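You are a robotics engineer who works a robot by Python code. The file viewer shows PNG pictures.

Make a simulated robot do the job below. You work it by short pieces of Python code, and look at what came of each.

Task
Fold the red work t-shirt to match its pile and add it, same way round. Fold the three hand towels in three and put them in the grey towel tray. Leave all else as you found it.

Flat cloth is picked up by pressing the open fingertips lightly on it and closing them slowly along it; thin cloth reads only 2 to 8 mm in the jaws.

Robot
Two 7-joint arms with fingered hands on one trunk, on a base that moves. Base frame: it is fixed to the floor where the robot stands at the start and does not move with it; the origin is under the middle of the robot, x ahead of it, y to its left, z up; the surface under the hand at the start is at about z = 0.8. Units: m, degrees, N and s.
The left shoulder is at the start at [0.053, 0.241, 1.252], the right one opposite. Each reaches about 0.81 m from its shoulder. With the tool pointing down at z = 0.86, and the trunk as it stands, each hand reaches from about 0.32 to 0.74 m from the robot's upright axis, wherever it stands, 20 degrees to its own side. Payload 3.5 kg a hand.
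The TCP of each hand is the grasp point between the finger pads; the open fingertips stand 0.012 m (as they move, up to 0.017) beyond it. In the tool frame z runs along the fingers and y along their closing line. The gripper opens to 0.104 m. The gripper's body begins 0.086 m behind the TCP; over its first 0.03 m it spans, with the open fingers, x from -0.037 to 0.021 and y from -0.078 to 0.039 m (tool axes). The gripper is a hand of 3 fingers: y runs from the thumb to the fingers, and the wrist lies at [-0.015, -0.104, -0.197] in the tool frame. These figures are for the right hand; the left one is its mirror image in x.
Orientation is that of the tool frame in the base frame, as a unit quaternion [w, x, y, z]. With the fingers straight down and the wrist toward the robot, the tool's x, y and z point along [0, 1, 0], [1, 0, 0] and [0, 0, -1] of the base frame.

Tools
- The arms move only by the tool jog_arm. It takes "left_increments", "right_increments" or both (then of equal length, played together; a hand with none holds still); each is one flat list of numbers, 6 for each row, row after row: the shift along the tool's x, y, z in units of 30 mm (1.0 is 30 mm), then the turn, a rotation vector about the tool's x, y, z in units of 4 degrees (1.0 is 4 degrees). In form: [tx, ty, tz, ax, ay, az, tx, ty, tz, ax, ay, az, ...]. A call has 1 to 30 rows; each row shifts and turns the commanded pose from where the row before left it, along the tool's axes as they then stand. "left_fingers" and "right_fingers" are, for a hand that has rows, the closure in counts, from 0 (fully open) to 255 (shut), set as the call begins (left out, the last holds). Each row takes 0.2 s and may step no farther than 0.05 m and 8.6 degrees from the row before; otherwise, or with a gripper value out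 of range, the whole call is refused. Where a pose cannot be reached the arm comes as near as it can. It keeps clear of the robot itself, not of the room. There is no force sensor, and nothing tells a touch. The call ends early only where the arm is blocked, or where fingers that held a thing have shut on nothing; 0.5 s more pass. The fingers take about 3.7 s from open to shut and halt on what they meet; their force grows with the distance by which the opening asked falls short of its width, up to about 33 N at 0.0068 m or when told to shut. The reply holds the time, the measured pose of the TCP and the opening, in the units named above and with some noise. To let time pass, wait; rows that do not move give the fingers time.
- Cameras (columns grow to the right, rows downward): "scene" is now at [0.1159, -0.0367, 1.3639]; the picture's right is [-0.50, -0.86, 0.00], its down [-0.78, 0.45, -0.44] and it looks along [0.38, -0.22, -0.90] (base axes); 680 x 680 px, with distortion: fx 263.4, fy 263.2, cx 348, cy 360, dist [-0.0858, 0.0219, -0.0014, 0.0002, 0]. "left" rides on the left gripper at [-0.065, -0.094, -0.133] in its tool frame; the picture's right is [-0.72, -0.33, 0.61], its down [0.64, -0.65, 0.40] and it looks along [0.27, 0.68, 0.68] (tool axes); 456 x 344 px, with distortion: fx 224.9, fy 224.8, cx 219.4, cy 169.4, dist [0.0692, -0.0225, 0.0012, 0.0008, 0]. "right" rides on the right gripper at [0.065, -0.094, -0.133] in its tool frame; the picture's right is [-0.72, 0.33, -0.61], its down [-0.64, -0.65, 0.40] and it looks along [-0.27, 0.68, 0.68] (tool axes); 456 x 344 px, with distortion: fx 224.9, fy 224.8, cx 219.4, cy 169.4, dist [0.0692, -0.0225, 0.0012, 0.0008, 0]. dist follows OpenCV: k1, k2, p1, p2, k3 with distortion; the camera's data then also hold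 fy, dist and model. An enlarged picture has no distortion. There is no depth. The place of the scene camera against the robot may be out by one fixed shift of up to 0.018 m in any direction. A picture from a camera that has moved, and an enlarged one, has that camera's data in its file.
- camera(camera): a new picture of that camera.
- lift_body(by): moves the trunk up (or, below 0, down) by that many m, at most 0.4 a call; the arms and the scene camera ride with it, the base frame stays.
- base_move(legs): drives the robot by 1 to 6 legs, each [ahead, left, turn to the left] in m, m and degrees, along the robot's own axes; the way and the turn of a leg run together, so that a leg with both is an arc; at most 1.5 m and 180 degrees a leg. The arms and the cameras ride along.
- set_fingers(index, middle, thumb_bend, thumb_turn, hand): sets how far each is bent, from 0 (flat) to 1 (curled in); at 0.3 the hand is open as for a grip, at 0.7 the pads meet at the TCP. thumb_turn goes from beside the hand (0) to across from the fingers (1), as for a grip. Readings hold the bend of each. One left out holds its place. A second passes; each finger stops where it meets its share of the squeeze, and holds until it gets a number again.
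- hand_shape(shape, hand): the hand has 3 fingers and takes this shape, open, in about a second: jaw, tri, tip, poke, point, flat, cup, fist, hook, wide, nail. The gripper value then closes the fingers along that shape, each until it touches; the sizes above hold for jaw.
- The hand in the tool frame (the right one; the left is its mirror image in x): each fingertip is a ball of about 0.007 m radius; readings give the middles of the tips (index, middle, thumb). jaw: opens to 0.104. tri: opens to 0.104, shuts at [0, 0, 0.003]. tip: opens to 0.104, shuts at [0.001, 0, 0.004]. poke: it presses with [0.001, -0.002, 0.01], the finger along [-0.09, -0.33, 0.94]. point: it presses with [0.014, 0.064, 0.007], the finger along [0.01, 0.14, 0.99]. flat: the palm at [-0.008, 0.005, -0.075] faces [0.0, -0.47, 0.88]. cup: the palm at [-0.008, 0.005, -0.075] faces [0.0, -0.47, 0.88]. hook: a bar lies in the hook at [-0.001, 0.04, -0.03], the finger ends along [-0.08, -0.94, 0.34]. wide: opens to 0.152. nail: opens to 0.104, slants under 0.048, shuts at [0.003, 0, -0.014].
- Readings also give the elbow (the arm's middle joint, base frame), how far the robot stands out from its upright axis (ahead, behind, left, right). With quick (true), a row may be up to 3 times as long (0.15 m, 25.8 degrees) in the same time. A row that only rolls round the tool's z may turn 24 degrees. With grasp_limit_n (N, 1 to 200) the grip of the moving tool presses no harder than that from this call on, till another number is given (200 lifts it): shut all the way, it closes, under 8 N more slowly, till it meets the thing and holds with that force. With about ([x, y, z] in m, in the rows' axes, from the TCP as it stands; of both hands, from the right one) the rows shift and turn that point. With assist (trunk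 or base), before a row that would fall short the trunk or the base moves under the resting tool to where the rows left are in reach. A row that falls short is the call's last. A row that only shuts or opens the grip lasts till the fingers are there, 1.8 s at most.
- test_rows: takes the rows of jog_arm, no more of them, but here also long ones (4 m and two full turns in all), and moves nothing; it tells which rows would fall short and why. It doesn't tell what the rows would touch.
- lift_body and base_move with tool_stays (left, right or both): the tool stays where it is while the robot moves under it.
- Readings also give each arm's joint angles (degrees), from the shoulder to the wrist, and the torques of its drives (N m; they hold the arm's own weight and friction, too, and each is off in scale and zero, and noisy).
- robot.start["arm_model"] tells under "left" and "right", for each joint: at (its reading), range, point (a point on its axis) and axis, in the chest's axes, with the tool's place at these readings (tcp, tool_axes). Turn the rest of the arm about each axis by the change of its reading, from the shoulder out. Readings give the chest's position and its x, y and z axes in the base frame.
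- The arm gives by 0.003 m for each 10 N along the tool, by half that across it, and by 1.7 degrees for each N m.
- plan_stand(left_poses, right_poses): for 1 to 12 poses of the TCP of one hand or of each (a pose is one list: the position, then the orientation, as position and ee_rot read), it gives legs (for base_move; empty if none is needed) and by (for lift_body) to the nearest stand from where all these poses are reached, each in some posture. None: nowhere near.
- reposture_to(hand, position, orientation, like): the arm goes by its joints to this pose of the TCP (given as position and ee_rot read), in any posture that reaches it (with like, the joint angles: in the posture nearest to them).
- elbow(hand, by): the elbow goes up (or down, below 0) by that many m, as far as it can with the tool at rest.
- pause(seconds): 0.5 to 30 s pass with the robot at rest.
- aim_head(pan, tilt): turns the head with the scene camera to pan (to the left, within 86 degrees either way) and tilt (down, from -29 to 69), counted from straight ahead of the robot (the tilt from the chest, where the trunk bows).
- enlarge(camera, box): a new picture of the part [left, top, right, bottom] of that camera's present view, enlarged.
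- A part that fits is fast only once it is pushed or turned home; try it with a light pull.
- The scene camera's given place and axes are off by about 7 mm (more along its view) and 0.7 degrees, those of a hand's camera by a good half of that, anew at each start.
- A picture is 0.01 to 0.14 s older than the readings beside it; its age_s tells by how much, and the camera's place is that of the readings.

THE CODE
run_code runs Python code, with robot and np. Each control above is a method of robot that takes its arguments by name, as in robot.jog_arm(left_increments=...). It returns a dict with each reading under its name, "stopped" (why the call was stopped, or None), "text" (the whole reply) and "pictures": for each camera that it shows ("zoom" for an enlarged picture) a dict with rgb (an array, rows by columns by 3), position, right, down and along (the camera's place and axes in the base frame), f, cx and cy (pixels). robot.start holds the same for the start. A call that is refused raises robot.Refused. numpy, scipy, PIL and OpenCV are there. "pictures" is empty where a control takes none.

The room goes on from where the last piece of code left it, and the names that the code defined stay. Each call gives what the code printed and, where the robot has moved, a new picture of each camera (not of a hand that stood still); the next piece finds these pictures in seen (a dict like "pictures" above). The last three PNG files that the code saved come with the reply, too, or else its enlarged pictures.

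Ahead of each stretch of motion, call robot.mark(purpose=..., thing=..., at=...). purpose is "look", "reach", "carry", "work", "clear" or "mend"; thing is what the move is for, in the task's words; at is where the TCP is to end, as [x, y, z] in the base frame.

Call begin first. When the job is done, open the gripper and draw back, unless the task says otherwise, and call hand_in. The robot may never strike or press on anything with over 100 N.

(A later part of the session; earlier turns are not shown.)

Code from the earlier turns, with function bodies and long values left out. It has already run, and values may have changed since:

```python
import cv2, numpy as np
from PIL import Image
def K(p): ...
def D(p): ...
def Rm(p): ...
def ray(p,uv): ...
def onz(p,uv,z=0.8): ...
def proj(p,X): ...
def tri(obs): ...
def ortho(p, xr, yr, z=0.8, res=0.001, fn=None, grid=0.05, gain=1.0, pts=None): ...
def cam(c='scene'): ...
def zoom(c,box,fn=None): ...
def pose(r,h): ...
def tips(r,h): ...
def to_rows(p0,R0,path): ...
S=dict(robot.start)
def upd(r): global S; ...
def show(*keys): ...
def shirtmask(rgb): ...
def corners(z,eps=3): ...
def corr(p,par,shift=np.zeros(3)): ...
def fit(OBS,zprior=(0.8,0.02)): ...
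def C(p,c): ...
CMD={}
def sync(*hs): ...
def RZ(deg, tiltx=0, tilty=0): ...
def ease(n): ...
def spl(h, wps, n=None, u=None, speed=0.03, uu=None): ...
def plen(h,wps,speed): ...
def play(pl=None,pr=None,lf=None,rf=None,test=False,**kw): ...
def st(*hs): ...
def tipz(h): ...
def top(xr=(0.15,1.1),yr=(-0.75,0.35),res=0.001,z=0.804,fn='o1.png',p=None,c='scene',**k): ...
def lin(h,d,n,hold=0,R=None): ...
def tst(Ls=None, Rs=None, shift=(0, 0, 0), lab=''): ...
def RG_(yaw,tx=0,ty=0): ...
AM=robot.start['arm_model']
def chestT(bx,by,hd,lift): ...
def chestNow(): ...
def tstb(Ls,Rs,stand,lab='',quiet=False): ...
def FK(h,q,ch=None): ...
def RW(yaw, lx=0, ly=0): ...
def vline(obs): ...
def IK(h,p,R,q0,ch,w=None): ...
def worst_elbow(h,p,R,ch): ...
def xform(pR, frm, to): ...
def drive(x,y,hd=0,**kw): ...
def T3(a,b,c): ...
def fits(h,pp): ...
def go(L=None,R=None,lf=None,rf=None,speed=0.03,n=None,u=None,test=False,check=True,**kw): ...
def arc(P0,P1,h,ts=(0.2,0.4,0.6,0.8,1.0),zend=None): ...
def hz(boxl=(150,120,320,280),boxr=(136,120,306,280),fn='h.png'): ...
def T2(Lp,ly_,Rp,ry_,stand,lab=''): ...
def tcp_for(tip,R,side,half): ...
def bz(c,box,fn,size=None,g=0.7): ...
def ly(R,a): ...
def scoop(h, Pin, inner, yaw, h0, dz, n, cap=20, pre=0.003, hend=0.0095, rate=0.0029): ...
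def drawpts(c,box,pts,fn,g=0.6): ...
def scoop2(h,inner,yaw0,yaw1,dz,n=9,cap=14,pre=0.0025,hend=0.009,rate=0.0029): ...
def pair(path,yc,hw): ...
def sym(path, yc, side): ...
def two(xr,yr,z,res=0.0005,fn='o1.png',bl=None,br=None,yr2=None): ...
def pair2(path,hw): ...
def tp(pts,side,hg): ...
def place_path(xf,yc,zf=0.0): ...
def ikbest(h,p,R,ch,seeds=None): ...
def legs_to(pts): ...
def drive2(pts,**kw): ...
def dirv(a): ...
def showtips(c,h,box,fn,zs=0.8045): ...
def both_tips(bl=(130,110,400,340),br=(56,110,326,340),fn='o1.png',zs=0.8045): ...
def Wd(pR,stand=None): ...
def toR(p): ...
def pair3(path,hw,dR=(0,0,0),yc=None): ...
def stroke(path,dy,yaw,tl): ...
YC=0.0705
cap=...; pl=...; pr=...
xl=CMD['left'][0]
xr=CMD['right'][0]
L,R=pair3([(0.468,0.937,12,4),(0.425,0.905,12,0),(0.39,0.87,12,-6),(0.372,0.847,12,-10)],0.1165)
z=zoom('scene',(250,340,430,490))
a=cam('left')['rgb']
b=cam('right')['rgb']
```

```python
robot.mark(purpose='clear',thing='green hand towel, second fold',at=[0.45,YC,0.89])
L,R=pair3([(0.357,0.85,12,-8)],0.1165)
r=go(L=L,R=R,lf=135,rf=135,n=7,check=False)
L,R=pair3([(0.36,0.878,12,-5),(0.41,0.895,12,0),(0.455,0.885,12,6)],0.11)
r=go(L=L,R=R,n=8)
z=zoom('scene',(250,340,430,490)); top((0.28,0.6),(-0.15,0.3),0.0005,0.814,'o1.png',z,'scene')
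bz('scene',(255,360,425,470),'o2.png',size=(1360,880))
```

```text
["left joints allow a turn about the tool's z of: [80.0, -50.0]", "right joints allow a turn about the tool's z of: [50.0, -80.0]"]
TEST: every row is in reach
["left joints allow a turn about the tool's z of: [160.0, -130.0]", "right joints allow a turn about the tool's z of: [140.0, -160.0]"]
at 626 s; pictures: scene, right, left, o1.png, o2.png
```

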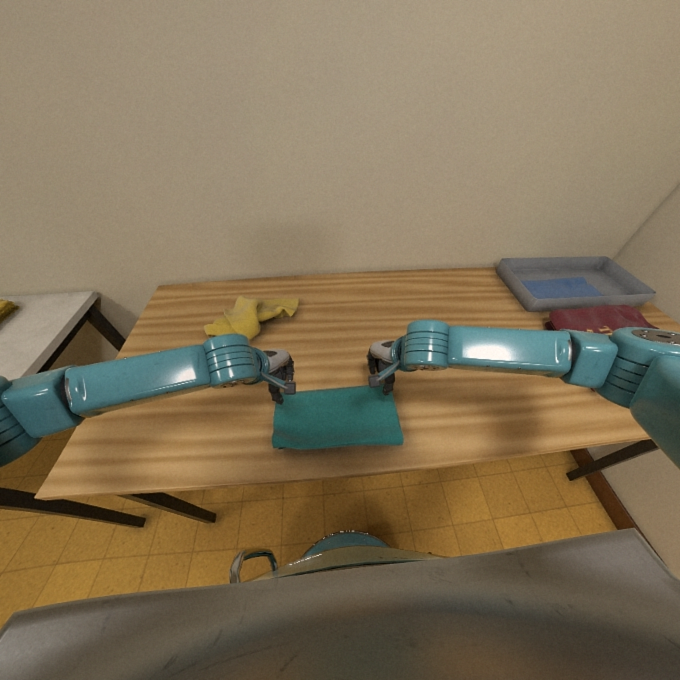

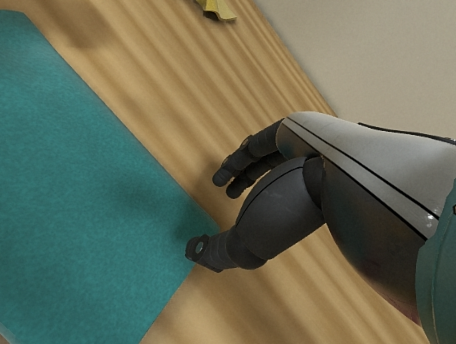

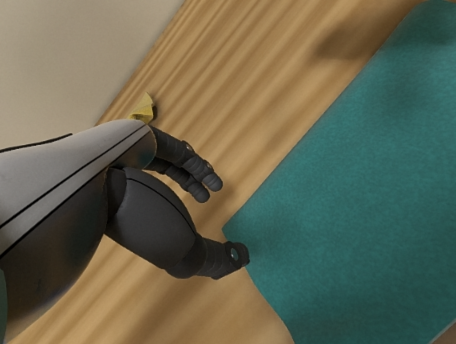

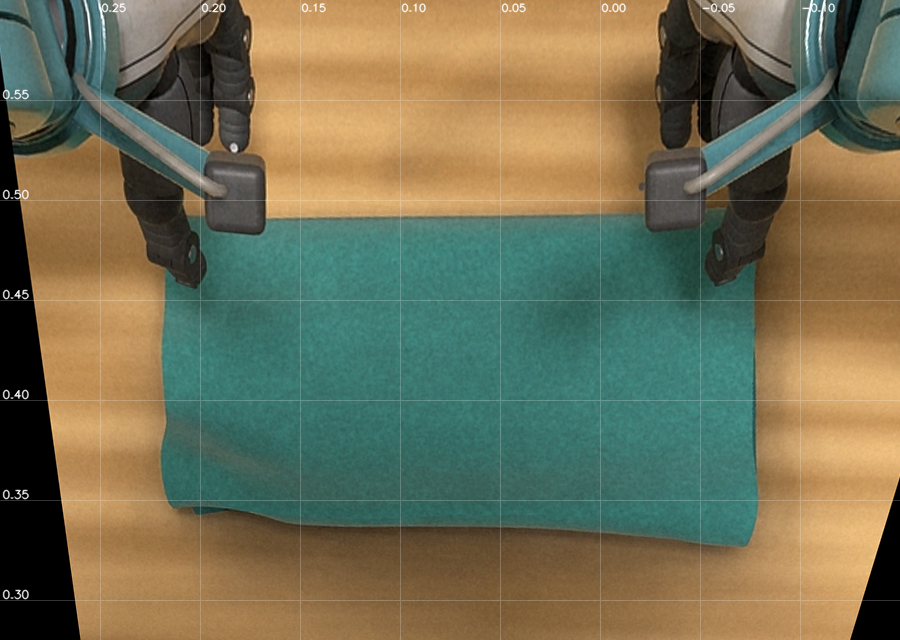

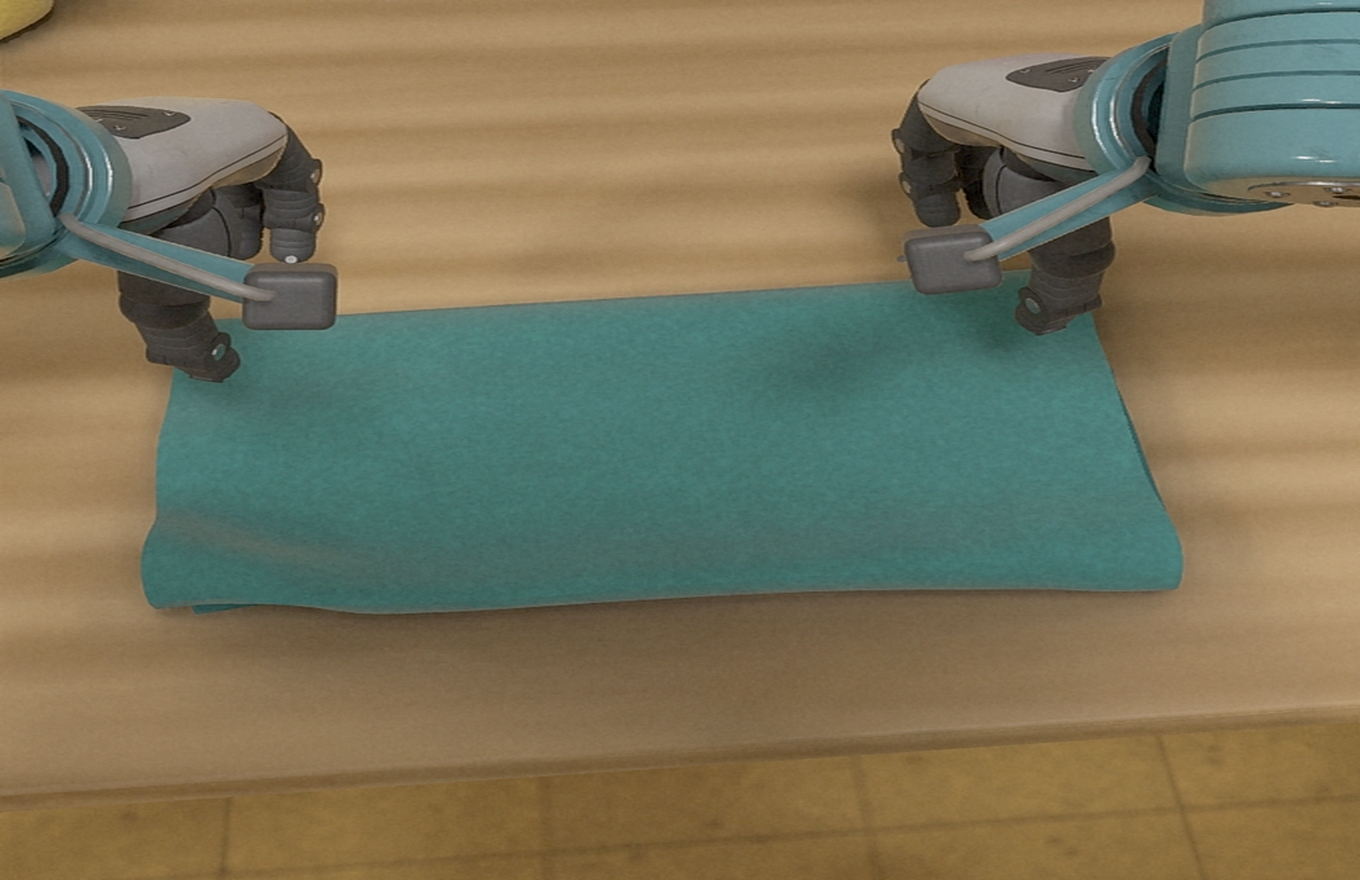

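```python
t=tips(S,'left'); hg=np.linalg.norm((t[0]+t[1])/2-t[2])/2
tl=np.degrees(np.arcsin(0.013/(2*hg)))
L=tp([(0.446,YC+0.113,0.845,-12,tl),(0.446,YC+0.113,0.8175,-12,tl)],'t',hg)
R=tp([(0.449,YC-0.113,0.845,12,tl),(0.449,YC-0.113,0.8175,12,tl)],'t',hg)
robot.mark(purpose='reach',thing='folded green hand towel',at=list(np.round(L[-1][0],3)))
r=go(L=L,R=R,n=7)
st(); hz((150,110,330,290),(126,110,306,290),'o1.png')
```

```text
TEST: every row is in reach
["left joints allow a turn about the tool's z of: [90.0, -100.0]", "right joints allow a turn about the tool's z of: [100.0, -90.0]"]
left pos [0.4794 0.1772 0.8173] err mm [1.5 0.5 2. ] rot err [-0.1 -0.2 -0.1] w 0.0491 bend [0.52, 0.51, 0.51, 1.0]
   tips [[0.5079, 0.1656, 0.8077], [0.5117, 0.1816, 0.8074], [0.4471, 0.1843, 0.82]]
   q [65.7, 29.9, -91.5, 90.1, 38.9, -59.5, 62.4] tau [7.49, 0.13, 4.02, 1.85, 0.1, 0.13, 0.09]
right pos [ 0.4814 -0.036   0.8174] err mm [ 0.5 -0.3  2.1] rot err [ 0.  -0.2  0. ] w 0.0491 bend [0.51, 0.51, 0.51, 1.0]
   tips [[0.5097, -0.0243, 0.808], [0.5142, -0.0399, 0.8081], [0.4488, -0.042, 0.8204]]
   q [65.2, 28.6, -90.4, 89.0, 38.8, -60.3, 61.3] tau [8.47, 0.0, 4.91, 2.17, -0.08, 0.21, 0.01]
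at 627 s; pictures: scene, right, left, o1.png
```

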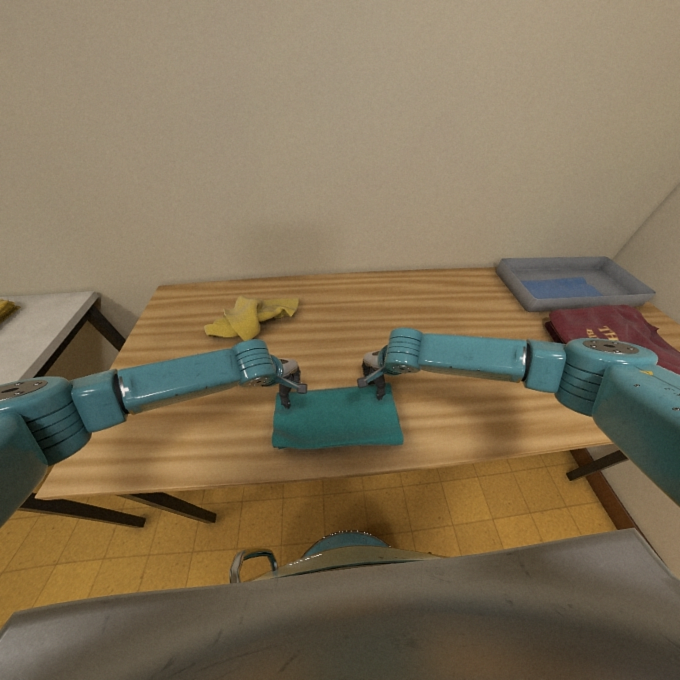

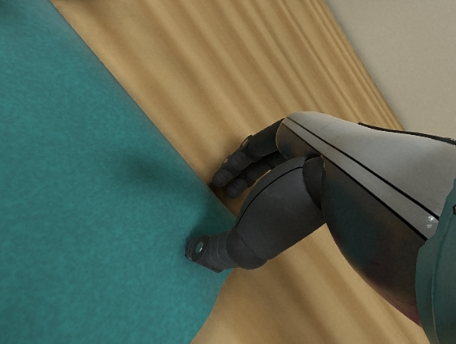

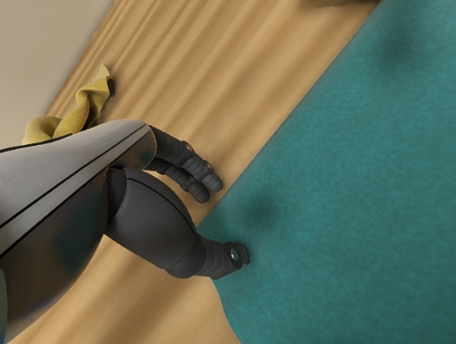

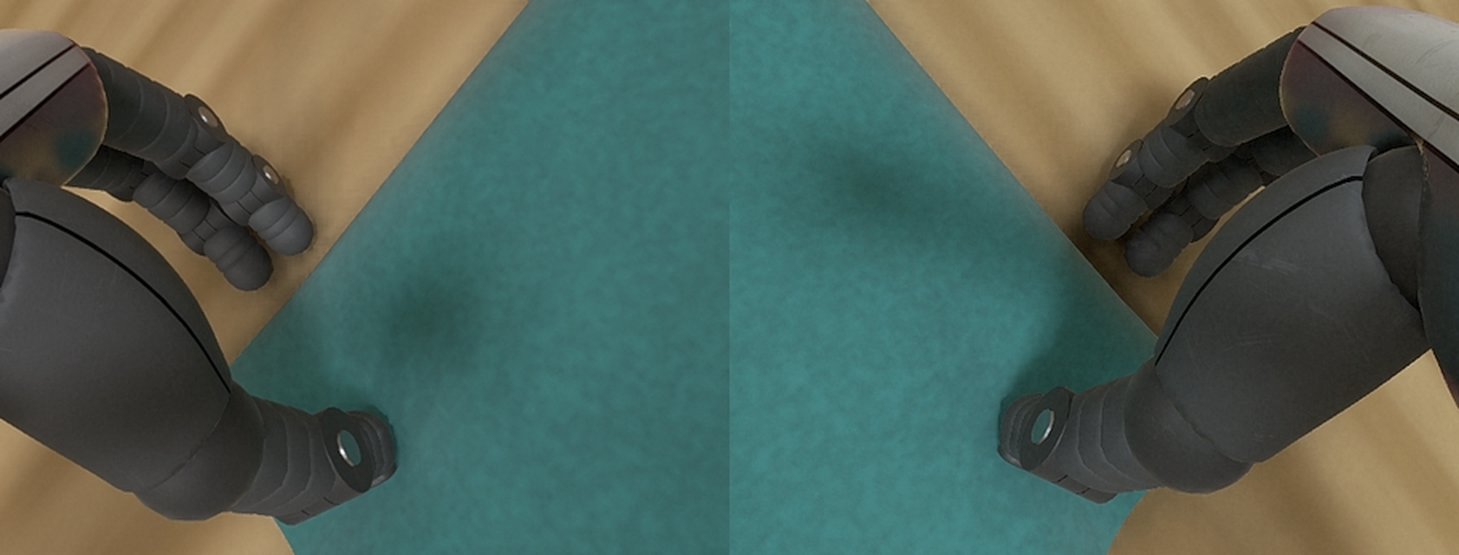

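```python
pl=scoop2('left','t',-12,-12,0.013,n=11,cap=26,pre=0.0035,hend=0.011); pr=scoop2('right','t',12,12,0.013,n=11,cap=26,pre=0.0035,hend=0.011)
assert play(pl,pr,test=True)
r=play(pl,pr,255,255)
print(S['left_bend'],S['right_bend'],S['left_grip_width'],S['right_grip_width'])
hz((150,110,330,290),(126,110,306,290),'o1.png')
robot.mark(purpose='carry',thing='folded green hand towel to the grey towel tray',at=[0.64,YC,1.04])
xl=CMD['left'][0]; xr=CMD['right'][0]; print(xl,xr)
r=go(L=[(xl+[-0.005,0,0.065],RW(-12,0,10))],R=[(xr+[-0.007,0,0.065],RW(12,0,10))],n=5)
bz('scene',(255,340,425,470),'o2.png',size=(1360,1040))
hz((150,110,360,320),(96,110,306,320),'o3.png')
```

```text
TEST: every row is in reach
["left joints allow a turn about the tool's z of: [80.0, -80.0]", "right joints allow a turn about the tool's z of: [80.0, -70.0]"]
[0.7, 0.71, 0.69, 1.0] [0.69, 0.7, 0.7, 1.0] 0.0 0.0
[0.4583 0.1819 0.8152] [ 0.46   -0.0396  0.8156]
TEST: every row is in reach
["left joints allow a turn about the tool's z of: [140.0, -150.0]", "right joints allow a turn about the tool's z of: [140.0, -130.0]"]
at 632 s; pictures: scene, right, left, o1.png, o2.png, o3.png
```

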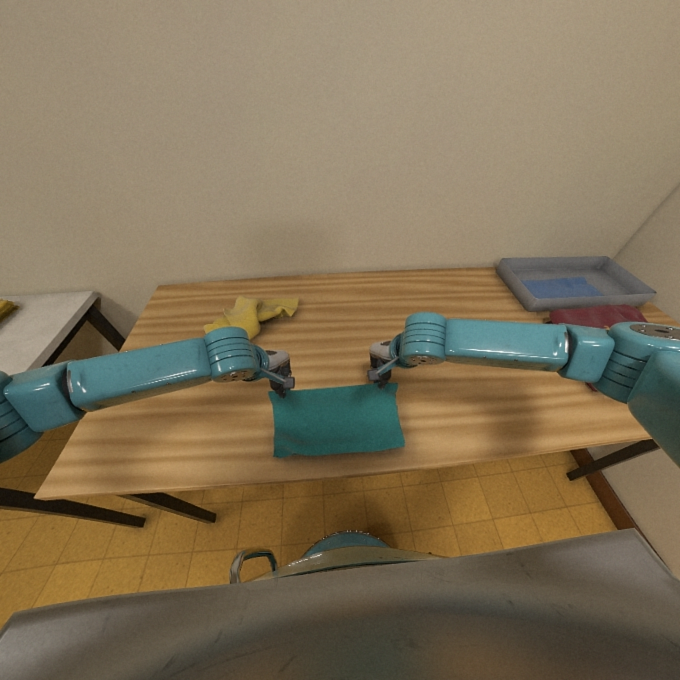

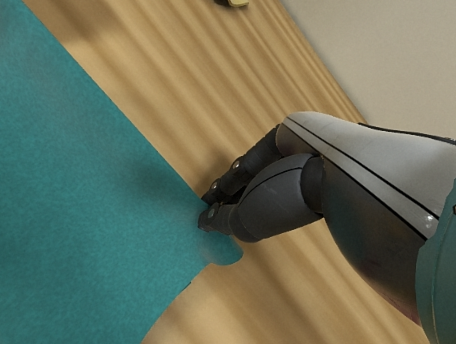

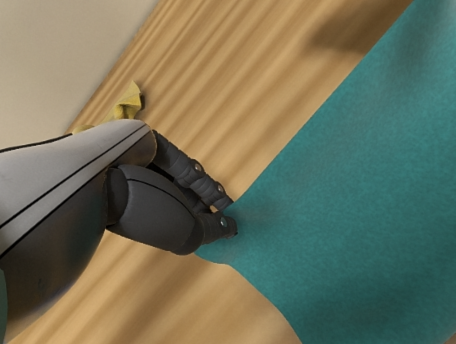

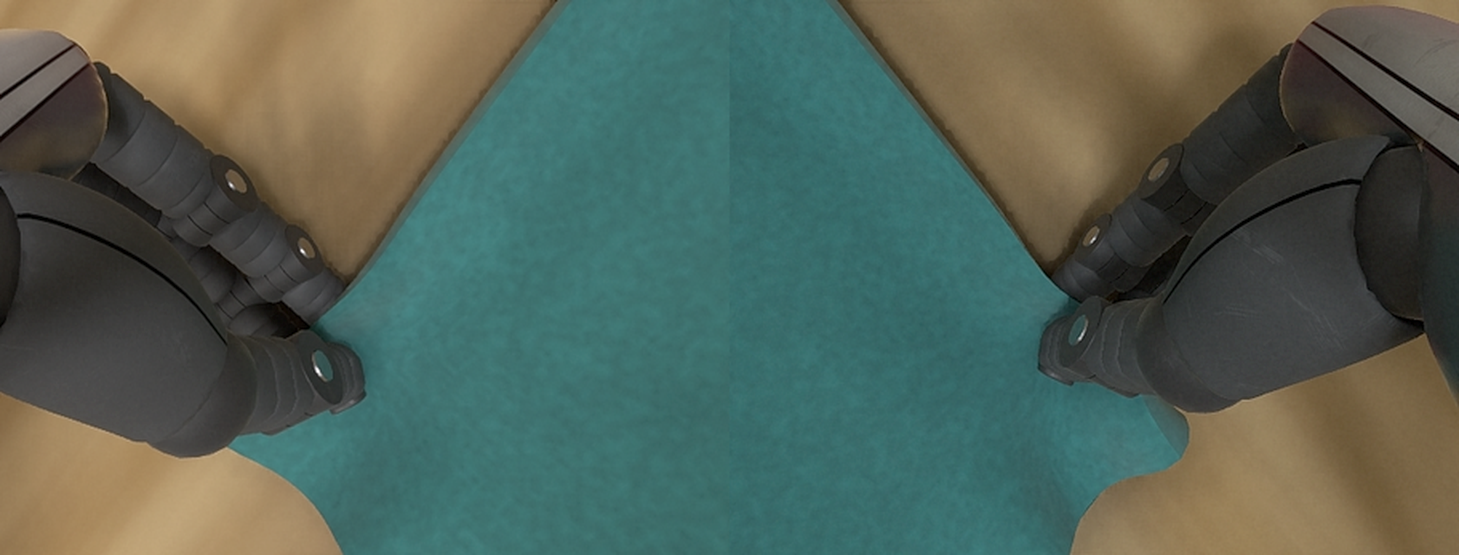

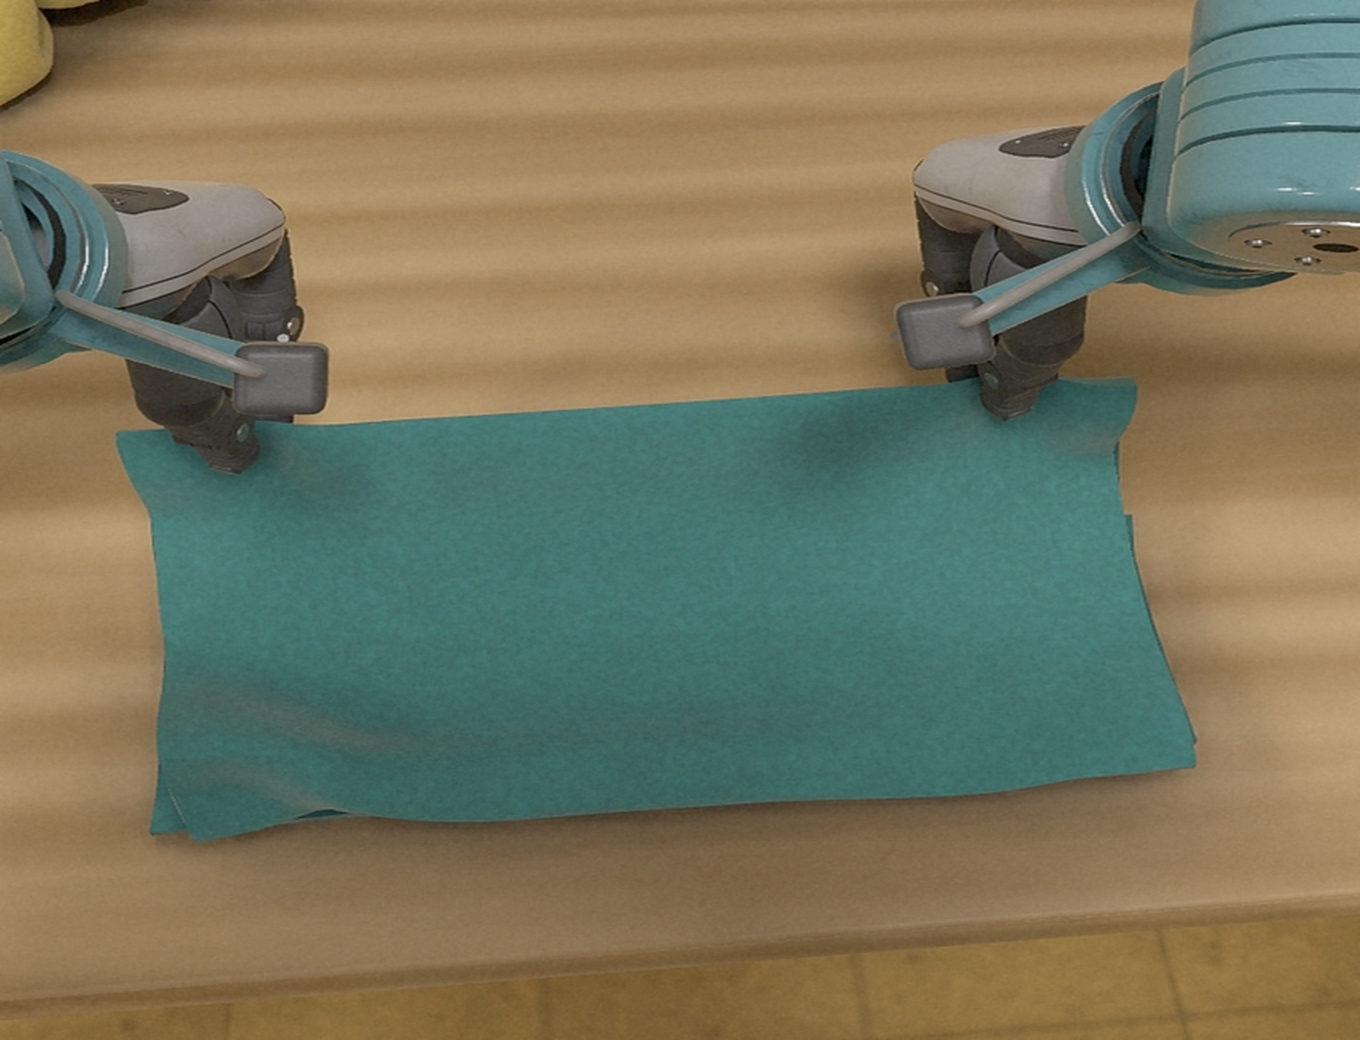

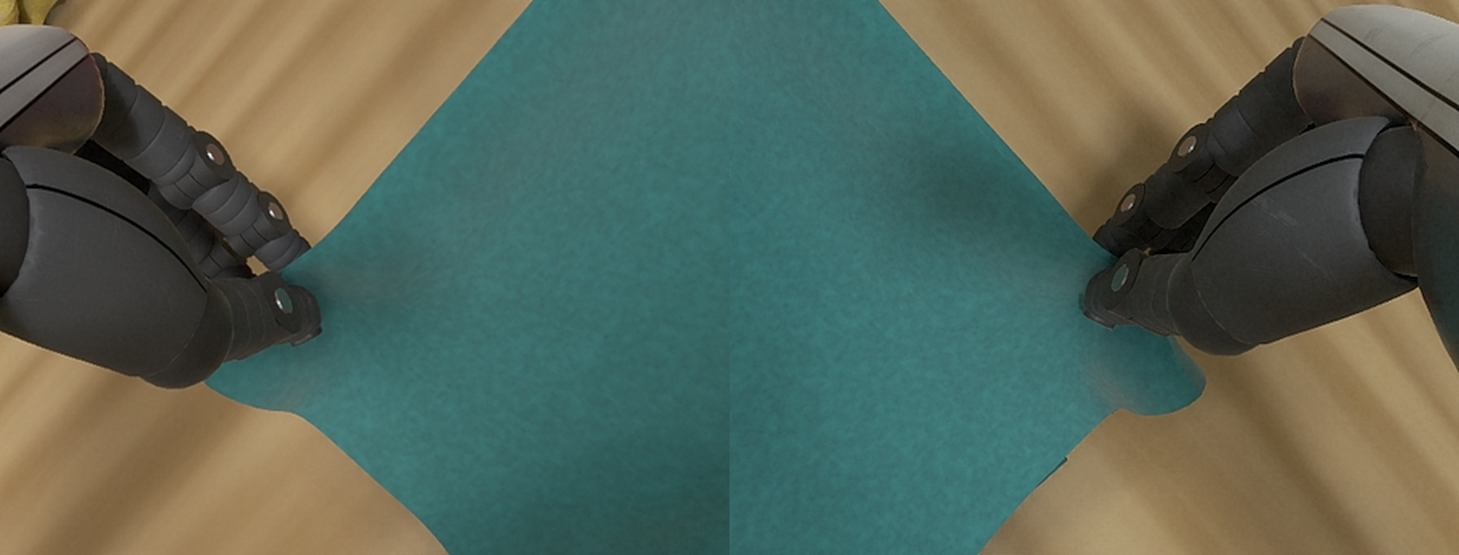

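```python
L,R=pair3([(0.475,0.96,12,0),(0.55,1.025,12,-20),(0.64,1.05,12,-40)],0.1105)
r=go(L=L,R=R,speed=0.026)
bz('scene',(250,230,430,400),'o1.png',size=(1080,1020))
a=cam('left')['rgb']; b=cam('right')['rgb']
Image.fromarray(np.clip((np.hstack([a,b])/255.)**0.7*255,0,255).astype(np.uint8)).resize((1824,688),Image.LANCZOS).save('o2.png')
r=upd(robot.lift_body(by=-0.175,tool_stays='both')); sync(); st(); print(S['chest position'])
```

```text
TEST: every row is in reach
["left joints allow a turn about the tool's z of: [340.0, -160.0]", "right joints allow a turn about the tool's z of: [160.0, -340.0]"]
left pos [0.6407 0.1822 1.051 ] err mm [0. 0. 0.] rot err [0. 0. 0.] w 0.0 bend [0.7, 0.71, 0.69, 1.0]
   tips [[0.6462, 0.1746, 1.0502], [0.6476, 0.1939, 1.0505], [0.6357, 0.1849, 1.0419]]
   q [101.2, 39.0, -74.5, 115.7, 20.7, -73.1, 64.1] tau [8.88, -1.09, 5.66, 0.07, -0.8, 0.19, 0.15]
right pos [ 0.6405 -0.0391  1.0516] err mm [0. 0. 0.] rot err [0. 0. 0.] w 0.0 bend [0.68, 0.7, 0.71, 1.0]
   tips [[0.6462, -0.0323, 1.0512], [0.647, -0.0488, 1.0505], [0.6356, -0.0396, 1.0437]]
   q [100.8, 37.6, -73.9, 115.1, 20.4, -73.7, 63.7] tau [10.04, 0.13, 6.76, 0.56, -0.78, 0.21, 0.08]
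[0.0745, 0.069, 1.0794]
at 639 s; pictures: scene, right, left, o1.png, o2.png
```

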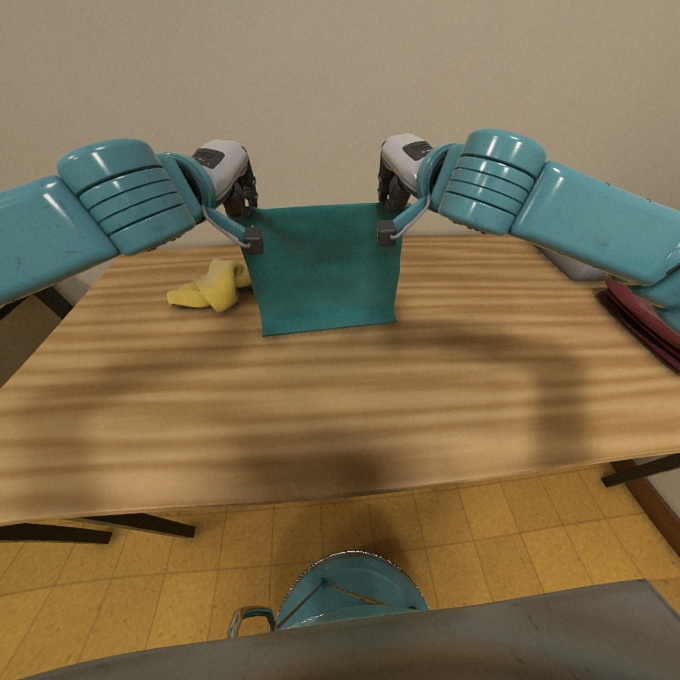

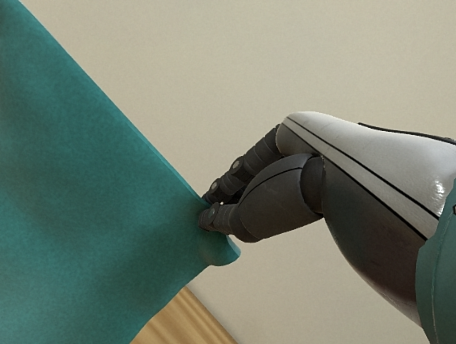

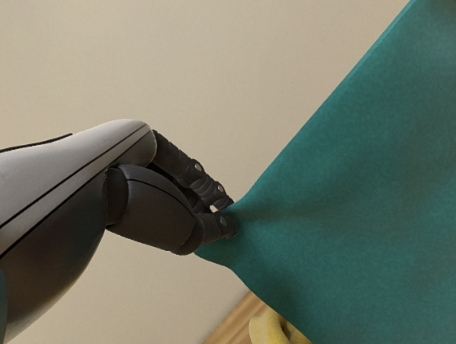

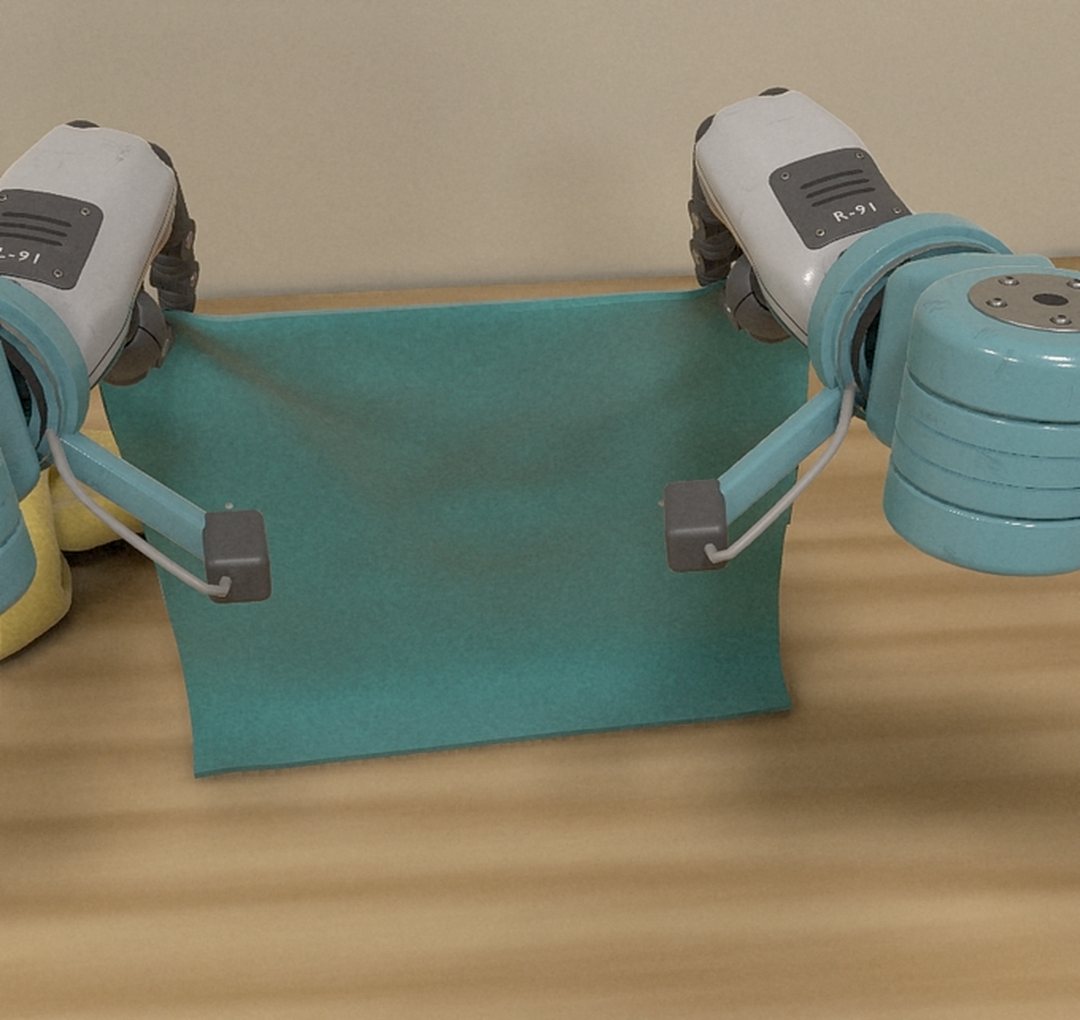

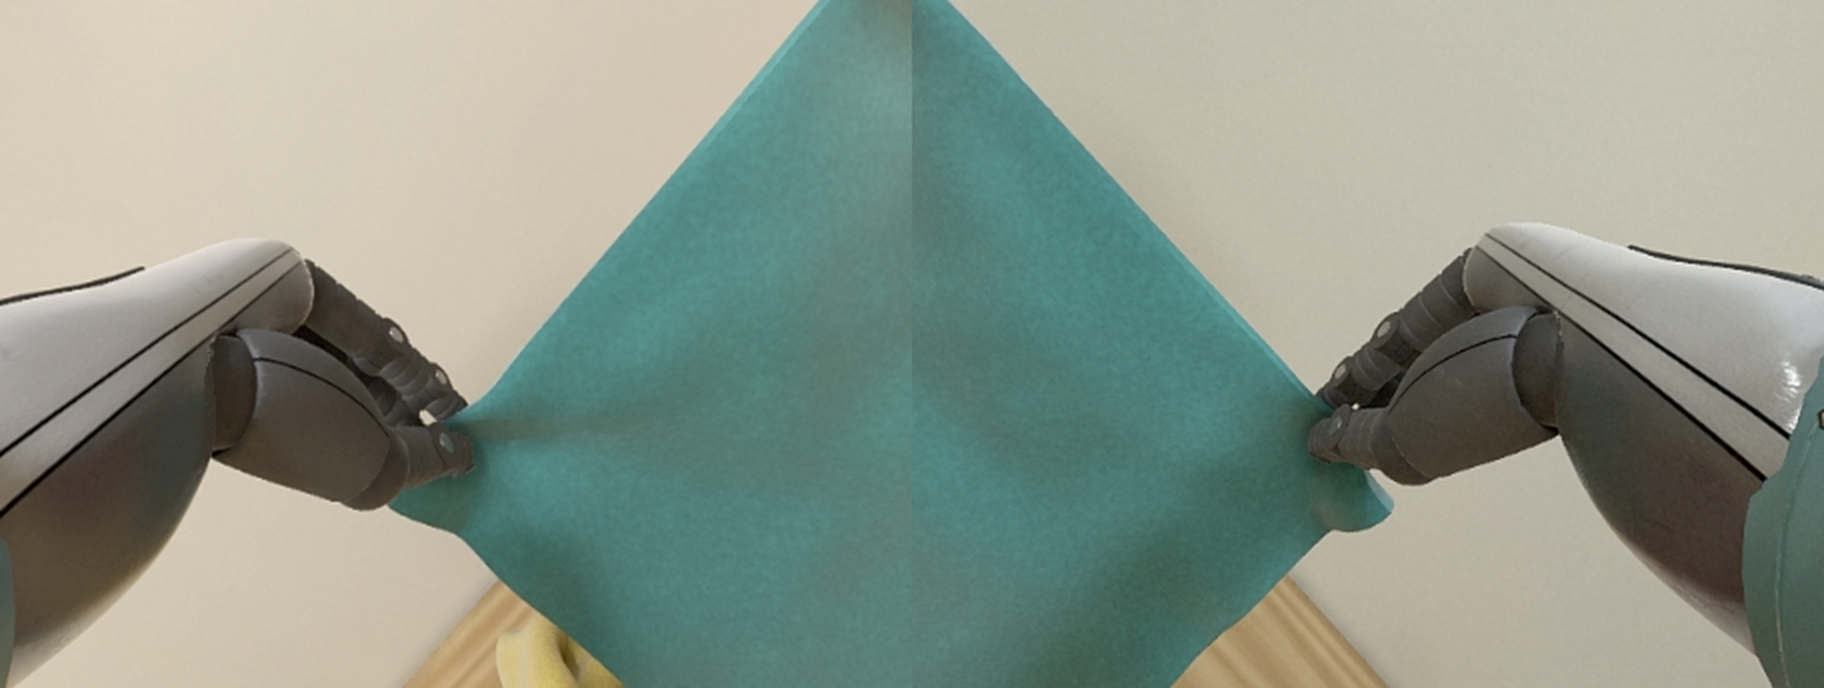

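```python
robot.mark(purpose='carry',thing='green hand towel to the grey towel tray',at=[0.748,0.045,1.195])
L,R=pair2([(0.655,YC,1.13,12,-36),(0.70,0.06,1.185,12,-31),(0.748,0.045,1.195,12,-28)],0.1105)
r=go(L=L,R=R,speed=0.024)
print(S['stands out'],S['right_elbow'])
bz('scene',(230,110,440,320),'o1.png',size=(1050,1050))
a=cam('left')['rgb']; b=cam('right')['rgb']
Image.fromarray(np.clip((np.hstack([a,b])/255.)**0.7*255,0,255).astype(np.uint8)).resize((1824,688),Image.LANCZOS).save('o2.png')
```

```text
TEST: every row is in reach
["left joints allow a turn about the tool's z of: [40.0, -50.0]", "right joints allow a turn about the tool's z of: [60.0, -40.0]"]
[0.79, 0.24, 0.35, 0.38] [0.374, -0.24, 1.166]
at 643 s; pictures: scene, right, left, o1.png, o2.png
```

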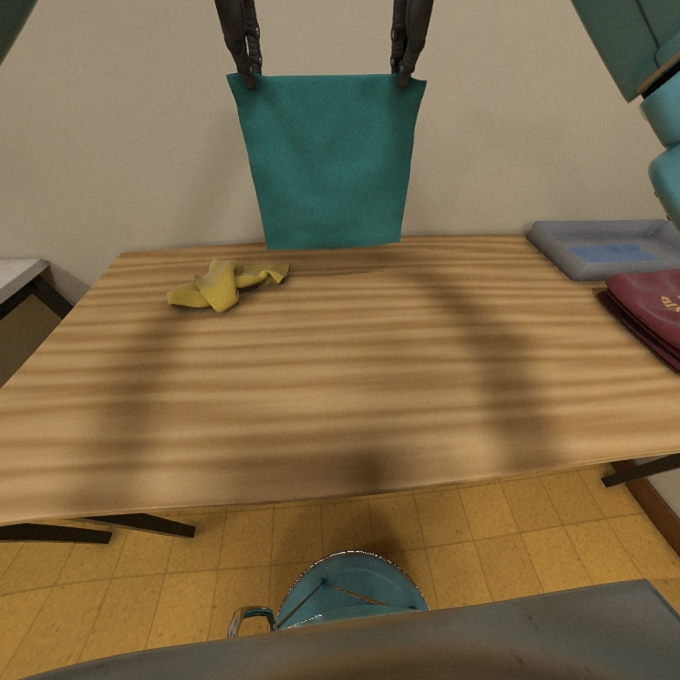

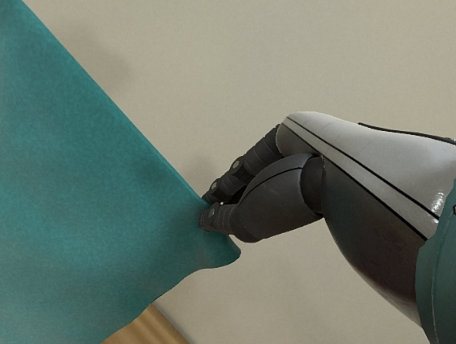

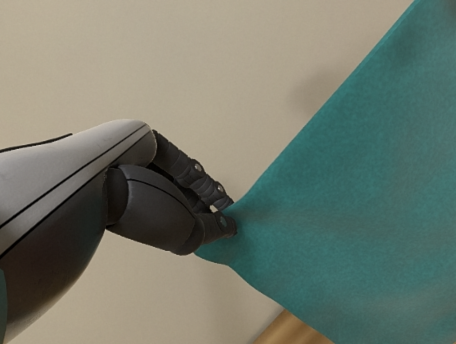

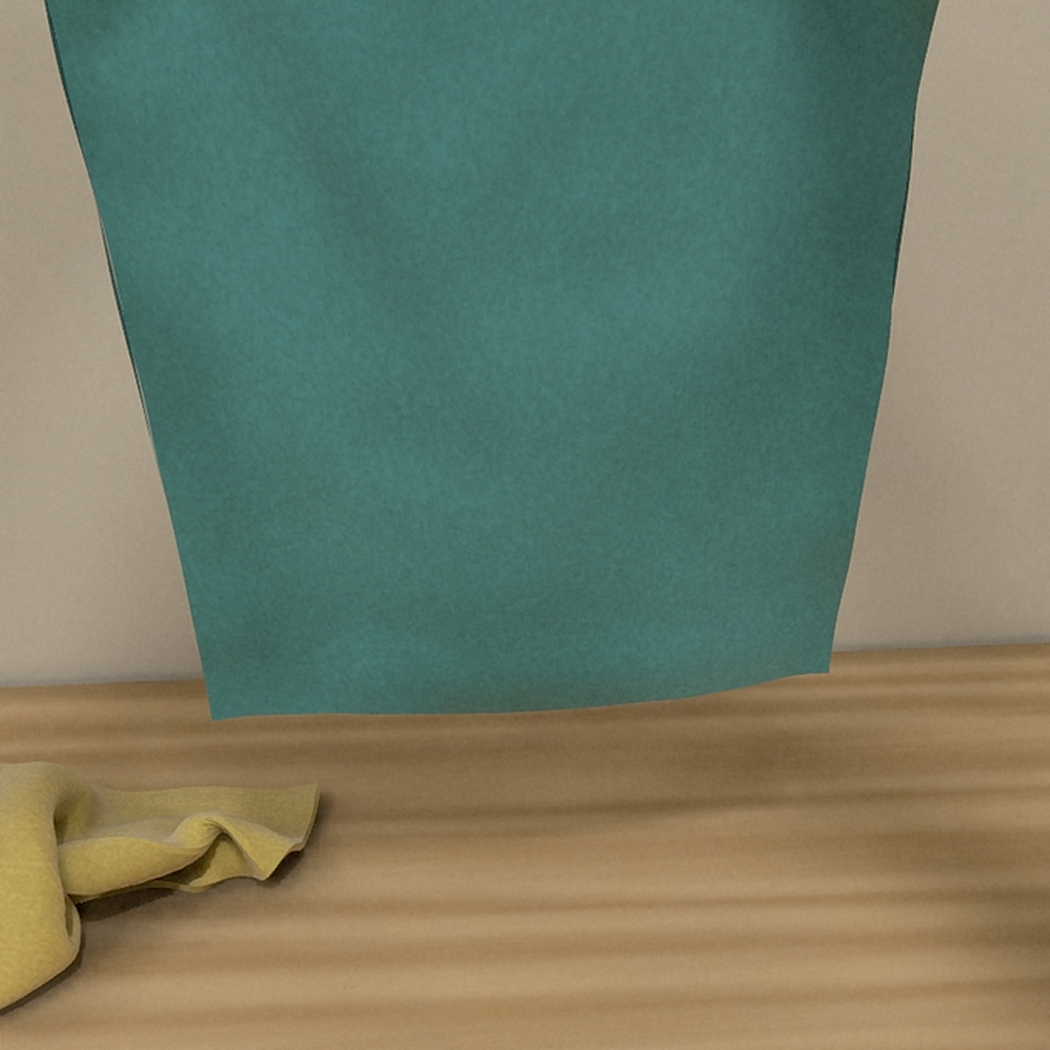

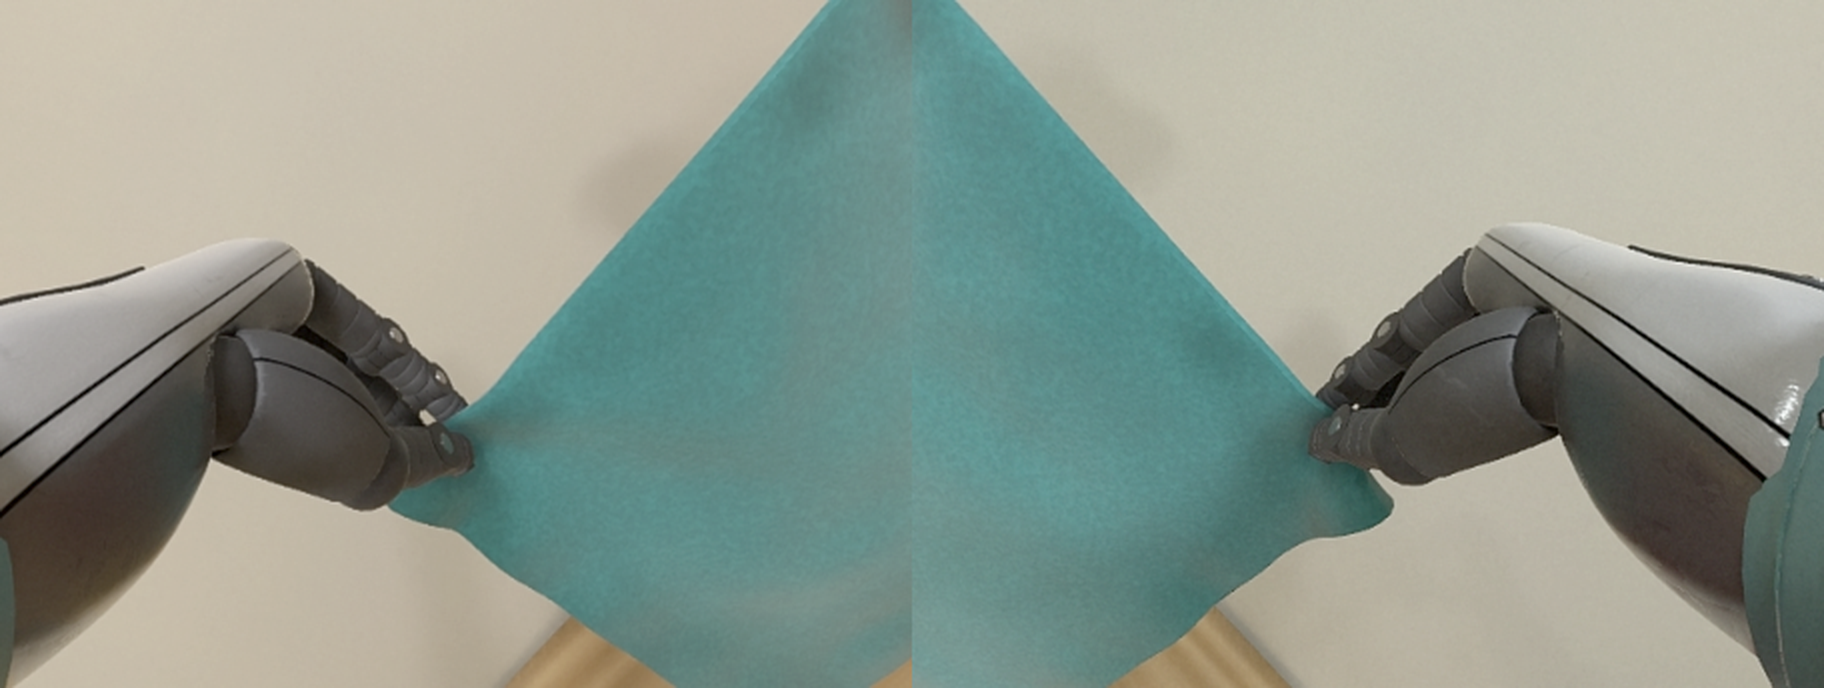

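```python
z=zoom('scene',(230,110,440,320)); zs=C(z,'scene'); k=z['rgb'].shape[0]/1050
def onx(p,uv,x):
    d=ray(p,uv)[0]; o=np.array(p['position']); return o+d*(x-o[0])/d[0]
for x in (0.74,0.76,0.78):
    A=onx(zs,(213*k,719*k),x); B=onx(zs,(829*k,671*k),x); print(x,np.round(A,3),np.round(B,3),np.linalg.norm(A-B), np.round(onx(zs,(160*k,470*k),x),3),np.round(onx(zs,(893*k,315*k),x),3))
stand=(0.04,-0.775,0,-0.175); ch=chestT(*stand); print(ch[0])
yc=-0.817
pth=[(0.80,1.195,-28),(0.757,1.15,-16),(0.755,1.118,-15),(0.79,1.10,-22),(0.85,1.05,-40),(0.90,0.995,-52),(0.924,0.968,-58),(0.885,0.935,-44),(0.84,0.895,-24),(0.80,0.868,-8)]
L,R=pair2([(x,yc,z_,12,ln) for x,z_,ln in pth],0.1105)
for (p_,R_),w in zip(R,pth):
    e,wr=worst_elbow('right',p_,R_,ch); sh=ch[0]+ch[1].apply(AM['right']['point'][1]); print(w,round(e,3),round(np.linalg.norm(wr-sh),3))
print(tstb(L,R,stand))
```

```text
0.74 [0.74  0.189 0.923] [ 0.74  -0.095  0.932] 0.2840017624806019 [0.74  0.186 1.024] [ 0.74  -0.097  1.068]
0.76 [0.76  0.194 0.913] [ 0.76  -0.101  0.922] 0.29450837268155045 [0.76  0.19  1.018] [ 0.76  -0.104  1.063]
0.78 [0.78  0.198 0.902] [ 0.78  -0.107  0.912] 0.3050149828824989 [0.78  0.194 1.011] [ 0.78  -0.11   1.058]
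[ 0.1258 -0.775   1.079 ]
(0.8, 1.195, -28) -1.106 0.534
(0.757, 1.15, -16) -1.122 0.517
(0.755, 1.118, -15) -1.133 0.506
(0.79, 1.1, -22) -1.132 0.507
(0.85, 1.05, -40) -1.132 0.507
(0.9, 0.995, -52) -1.096 0.542
(0.924, 0.968, -58) -1.053 0.569
(0.885, 0.935, -44) -1.101 0.538
(0.84, 0.895, -24) -1.114 0.525
(0.8, 0.868, -8) -1.111 0.528
 every row is in reach
True
at 645 s; pictures: scene, 1180_zoom.png
```

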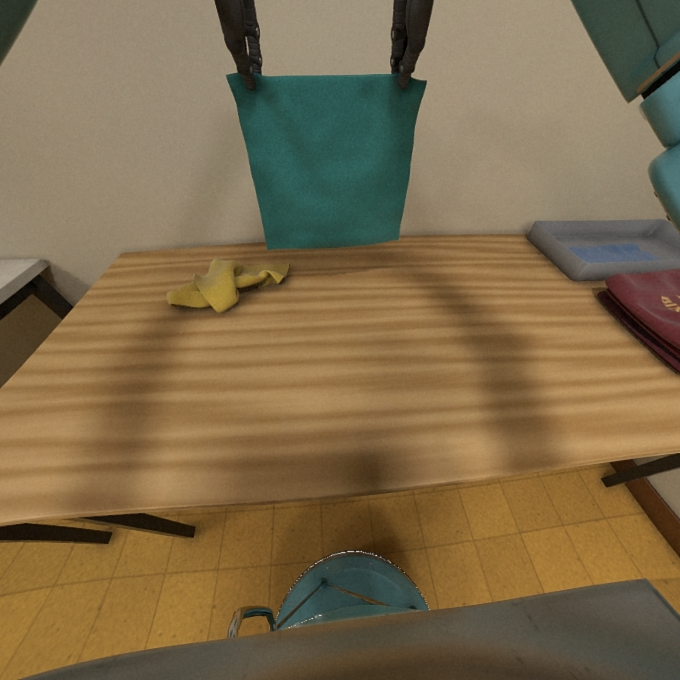

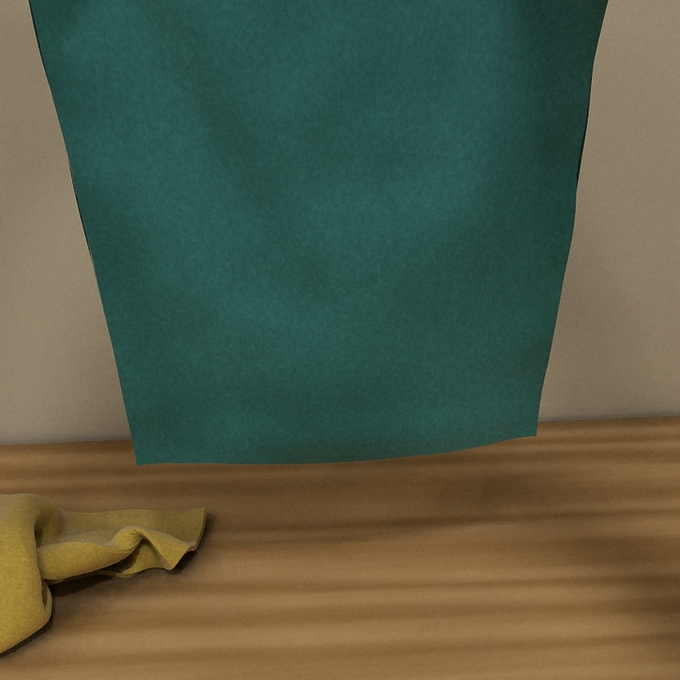

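```python
robot.mark(purpose='carry',thing='green hand towel to the grey towel tray',at=[0.80,-0.80,1.195])
r=drive2([(0.04,-0.785,0)])
print(S['stands out'],S['right_elbow'],S['chest position']); st()
z=zoom('scene',(230,150,500,420)); top((0.36,1.05),(-1.15,-0.55),0.0008,0.86,'o1.png',z,'scene')
bz('scene',(230,150,500,350),'o2.png',size=(1350,1000))
```

```text
stand [0.0347, -0.759, -0.0]
[0.79, 0.24, 0.36, 0.38] [0.429, -1.067, 1.166] [0.129, -0.7595, 1.0795]
left pos [ 0.8027 -0.6704  1.1936] err mm [0. 0. 0.] rot err [0. 0. 0.] w 0.0 bend [0.7, 0.71, 0.69, 1.0]
   tips [[0.8079, -0.678, 1.1917], [0.8093, -0.6586, 1.1916], [0.796, -0.6678, 1.1857]]
   q [121.2, 12.2, -66.6, 55.1, 50.7, -65.7, 29.1] tau [11.35, 0.29, 4.13, 0.82, -0.45, 0.49, 0.1]
right pos [ 0.8033 -0.8922  1.1929] err mm [0. 0. 0.] rot err [0. 0. 0.] w 0.0 bend [0.68, 0.7, 0.71, 1.0]
   tips [[0.8088, -0.8854, 1.1913], [0.8094, -0.9019, 1.1905], [0.7969, -0.8927, 1.1862]]
   q [120.2, 17.8, -65.0, 58.1, 52.7, -66.0, 25.3] tau [13.07, 0.38, 5.26, 1.13, -0.42, 0.54, -0.06]
at 651 s; pictures: scene, right, left, o1.png, o2.png
```

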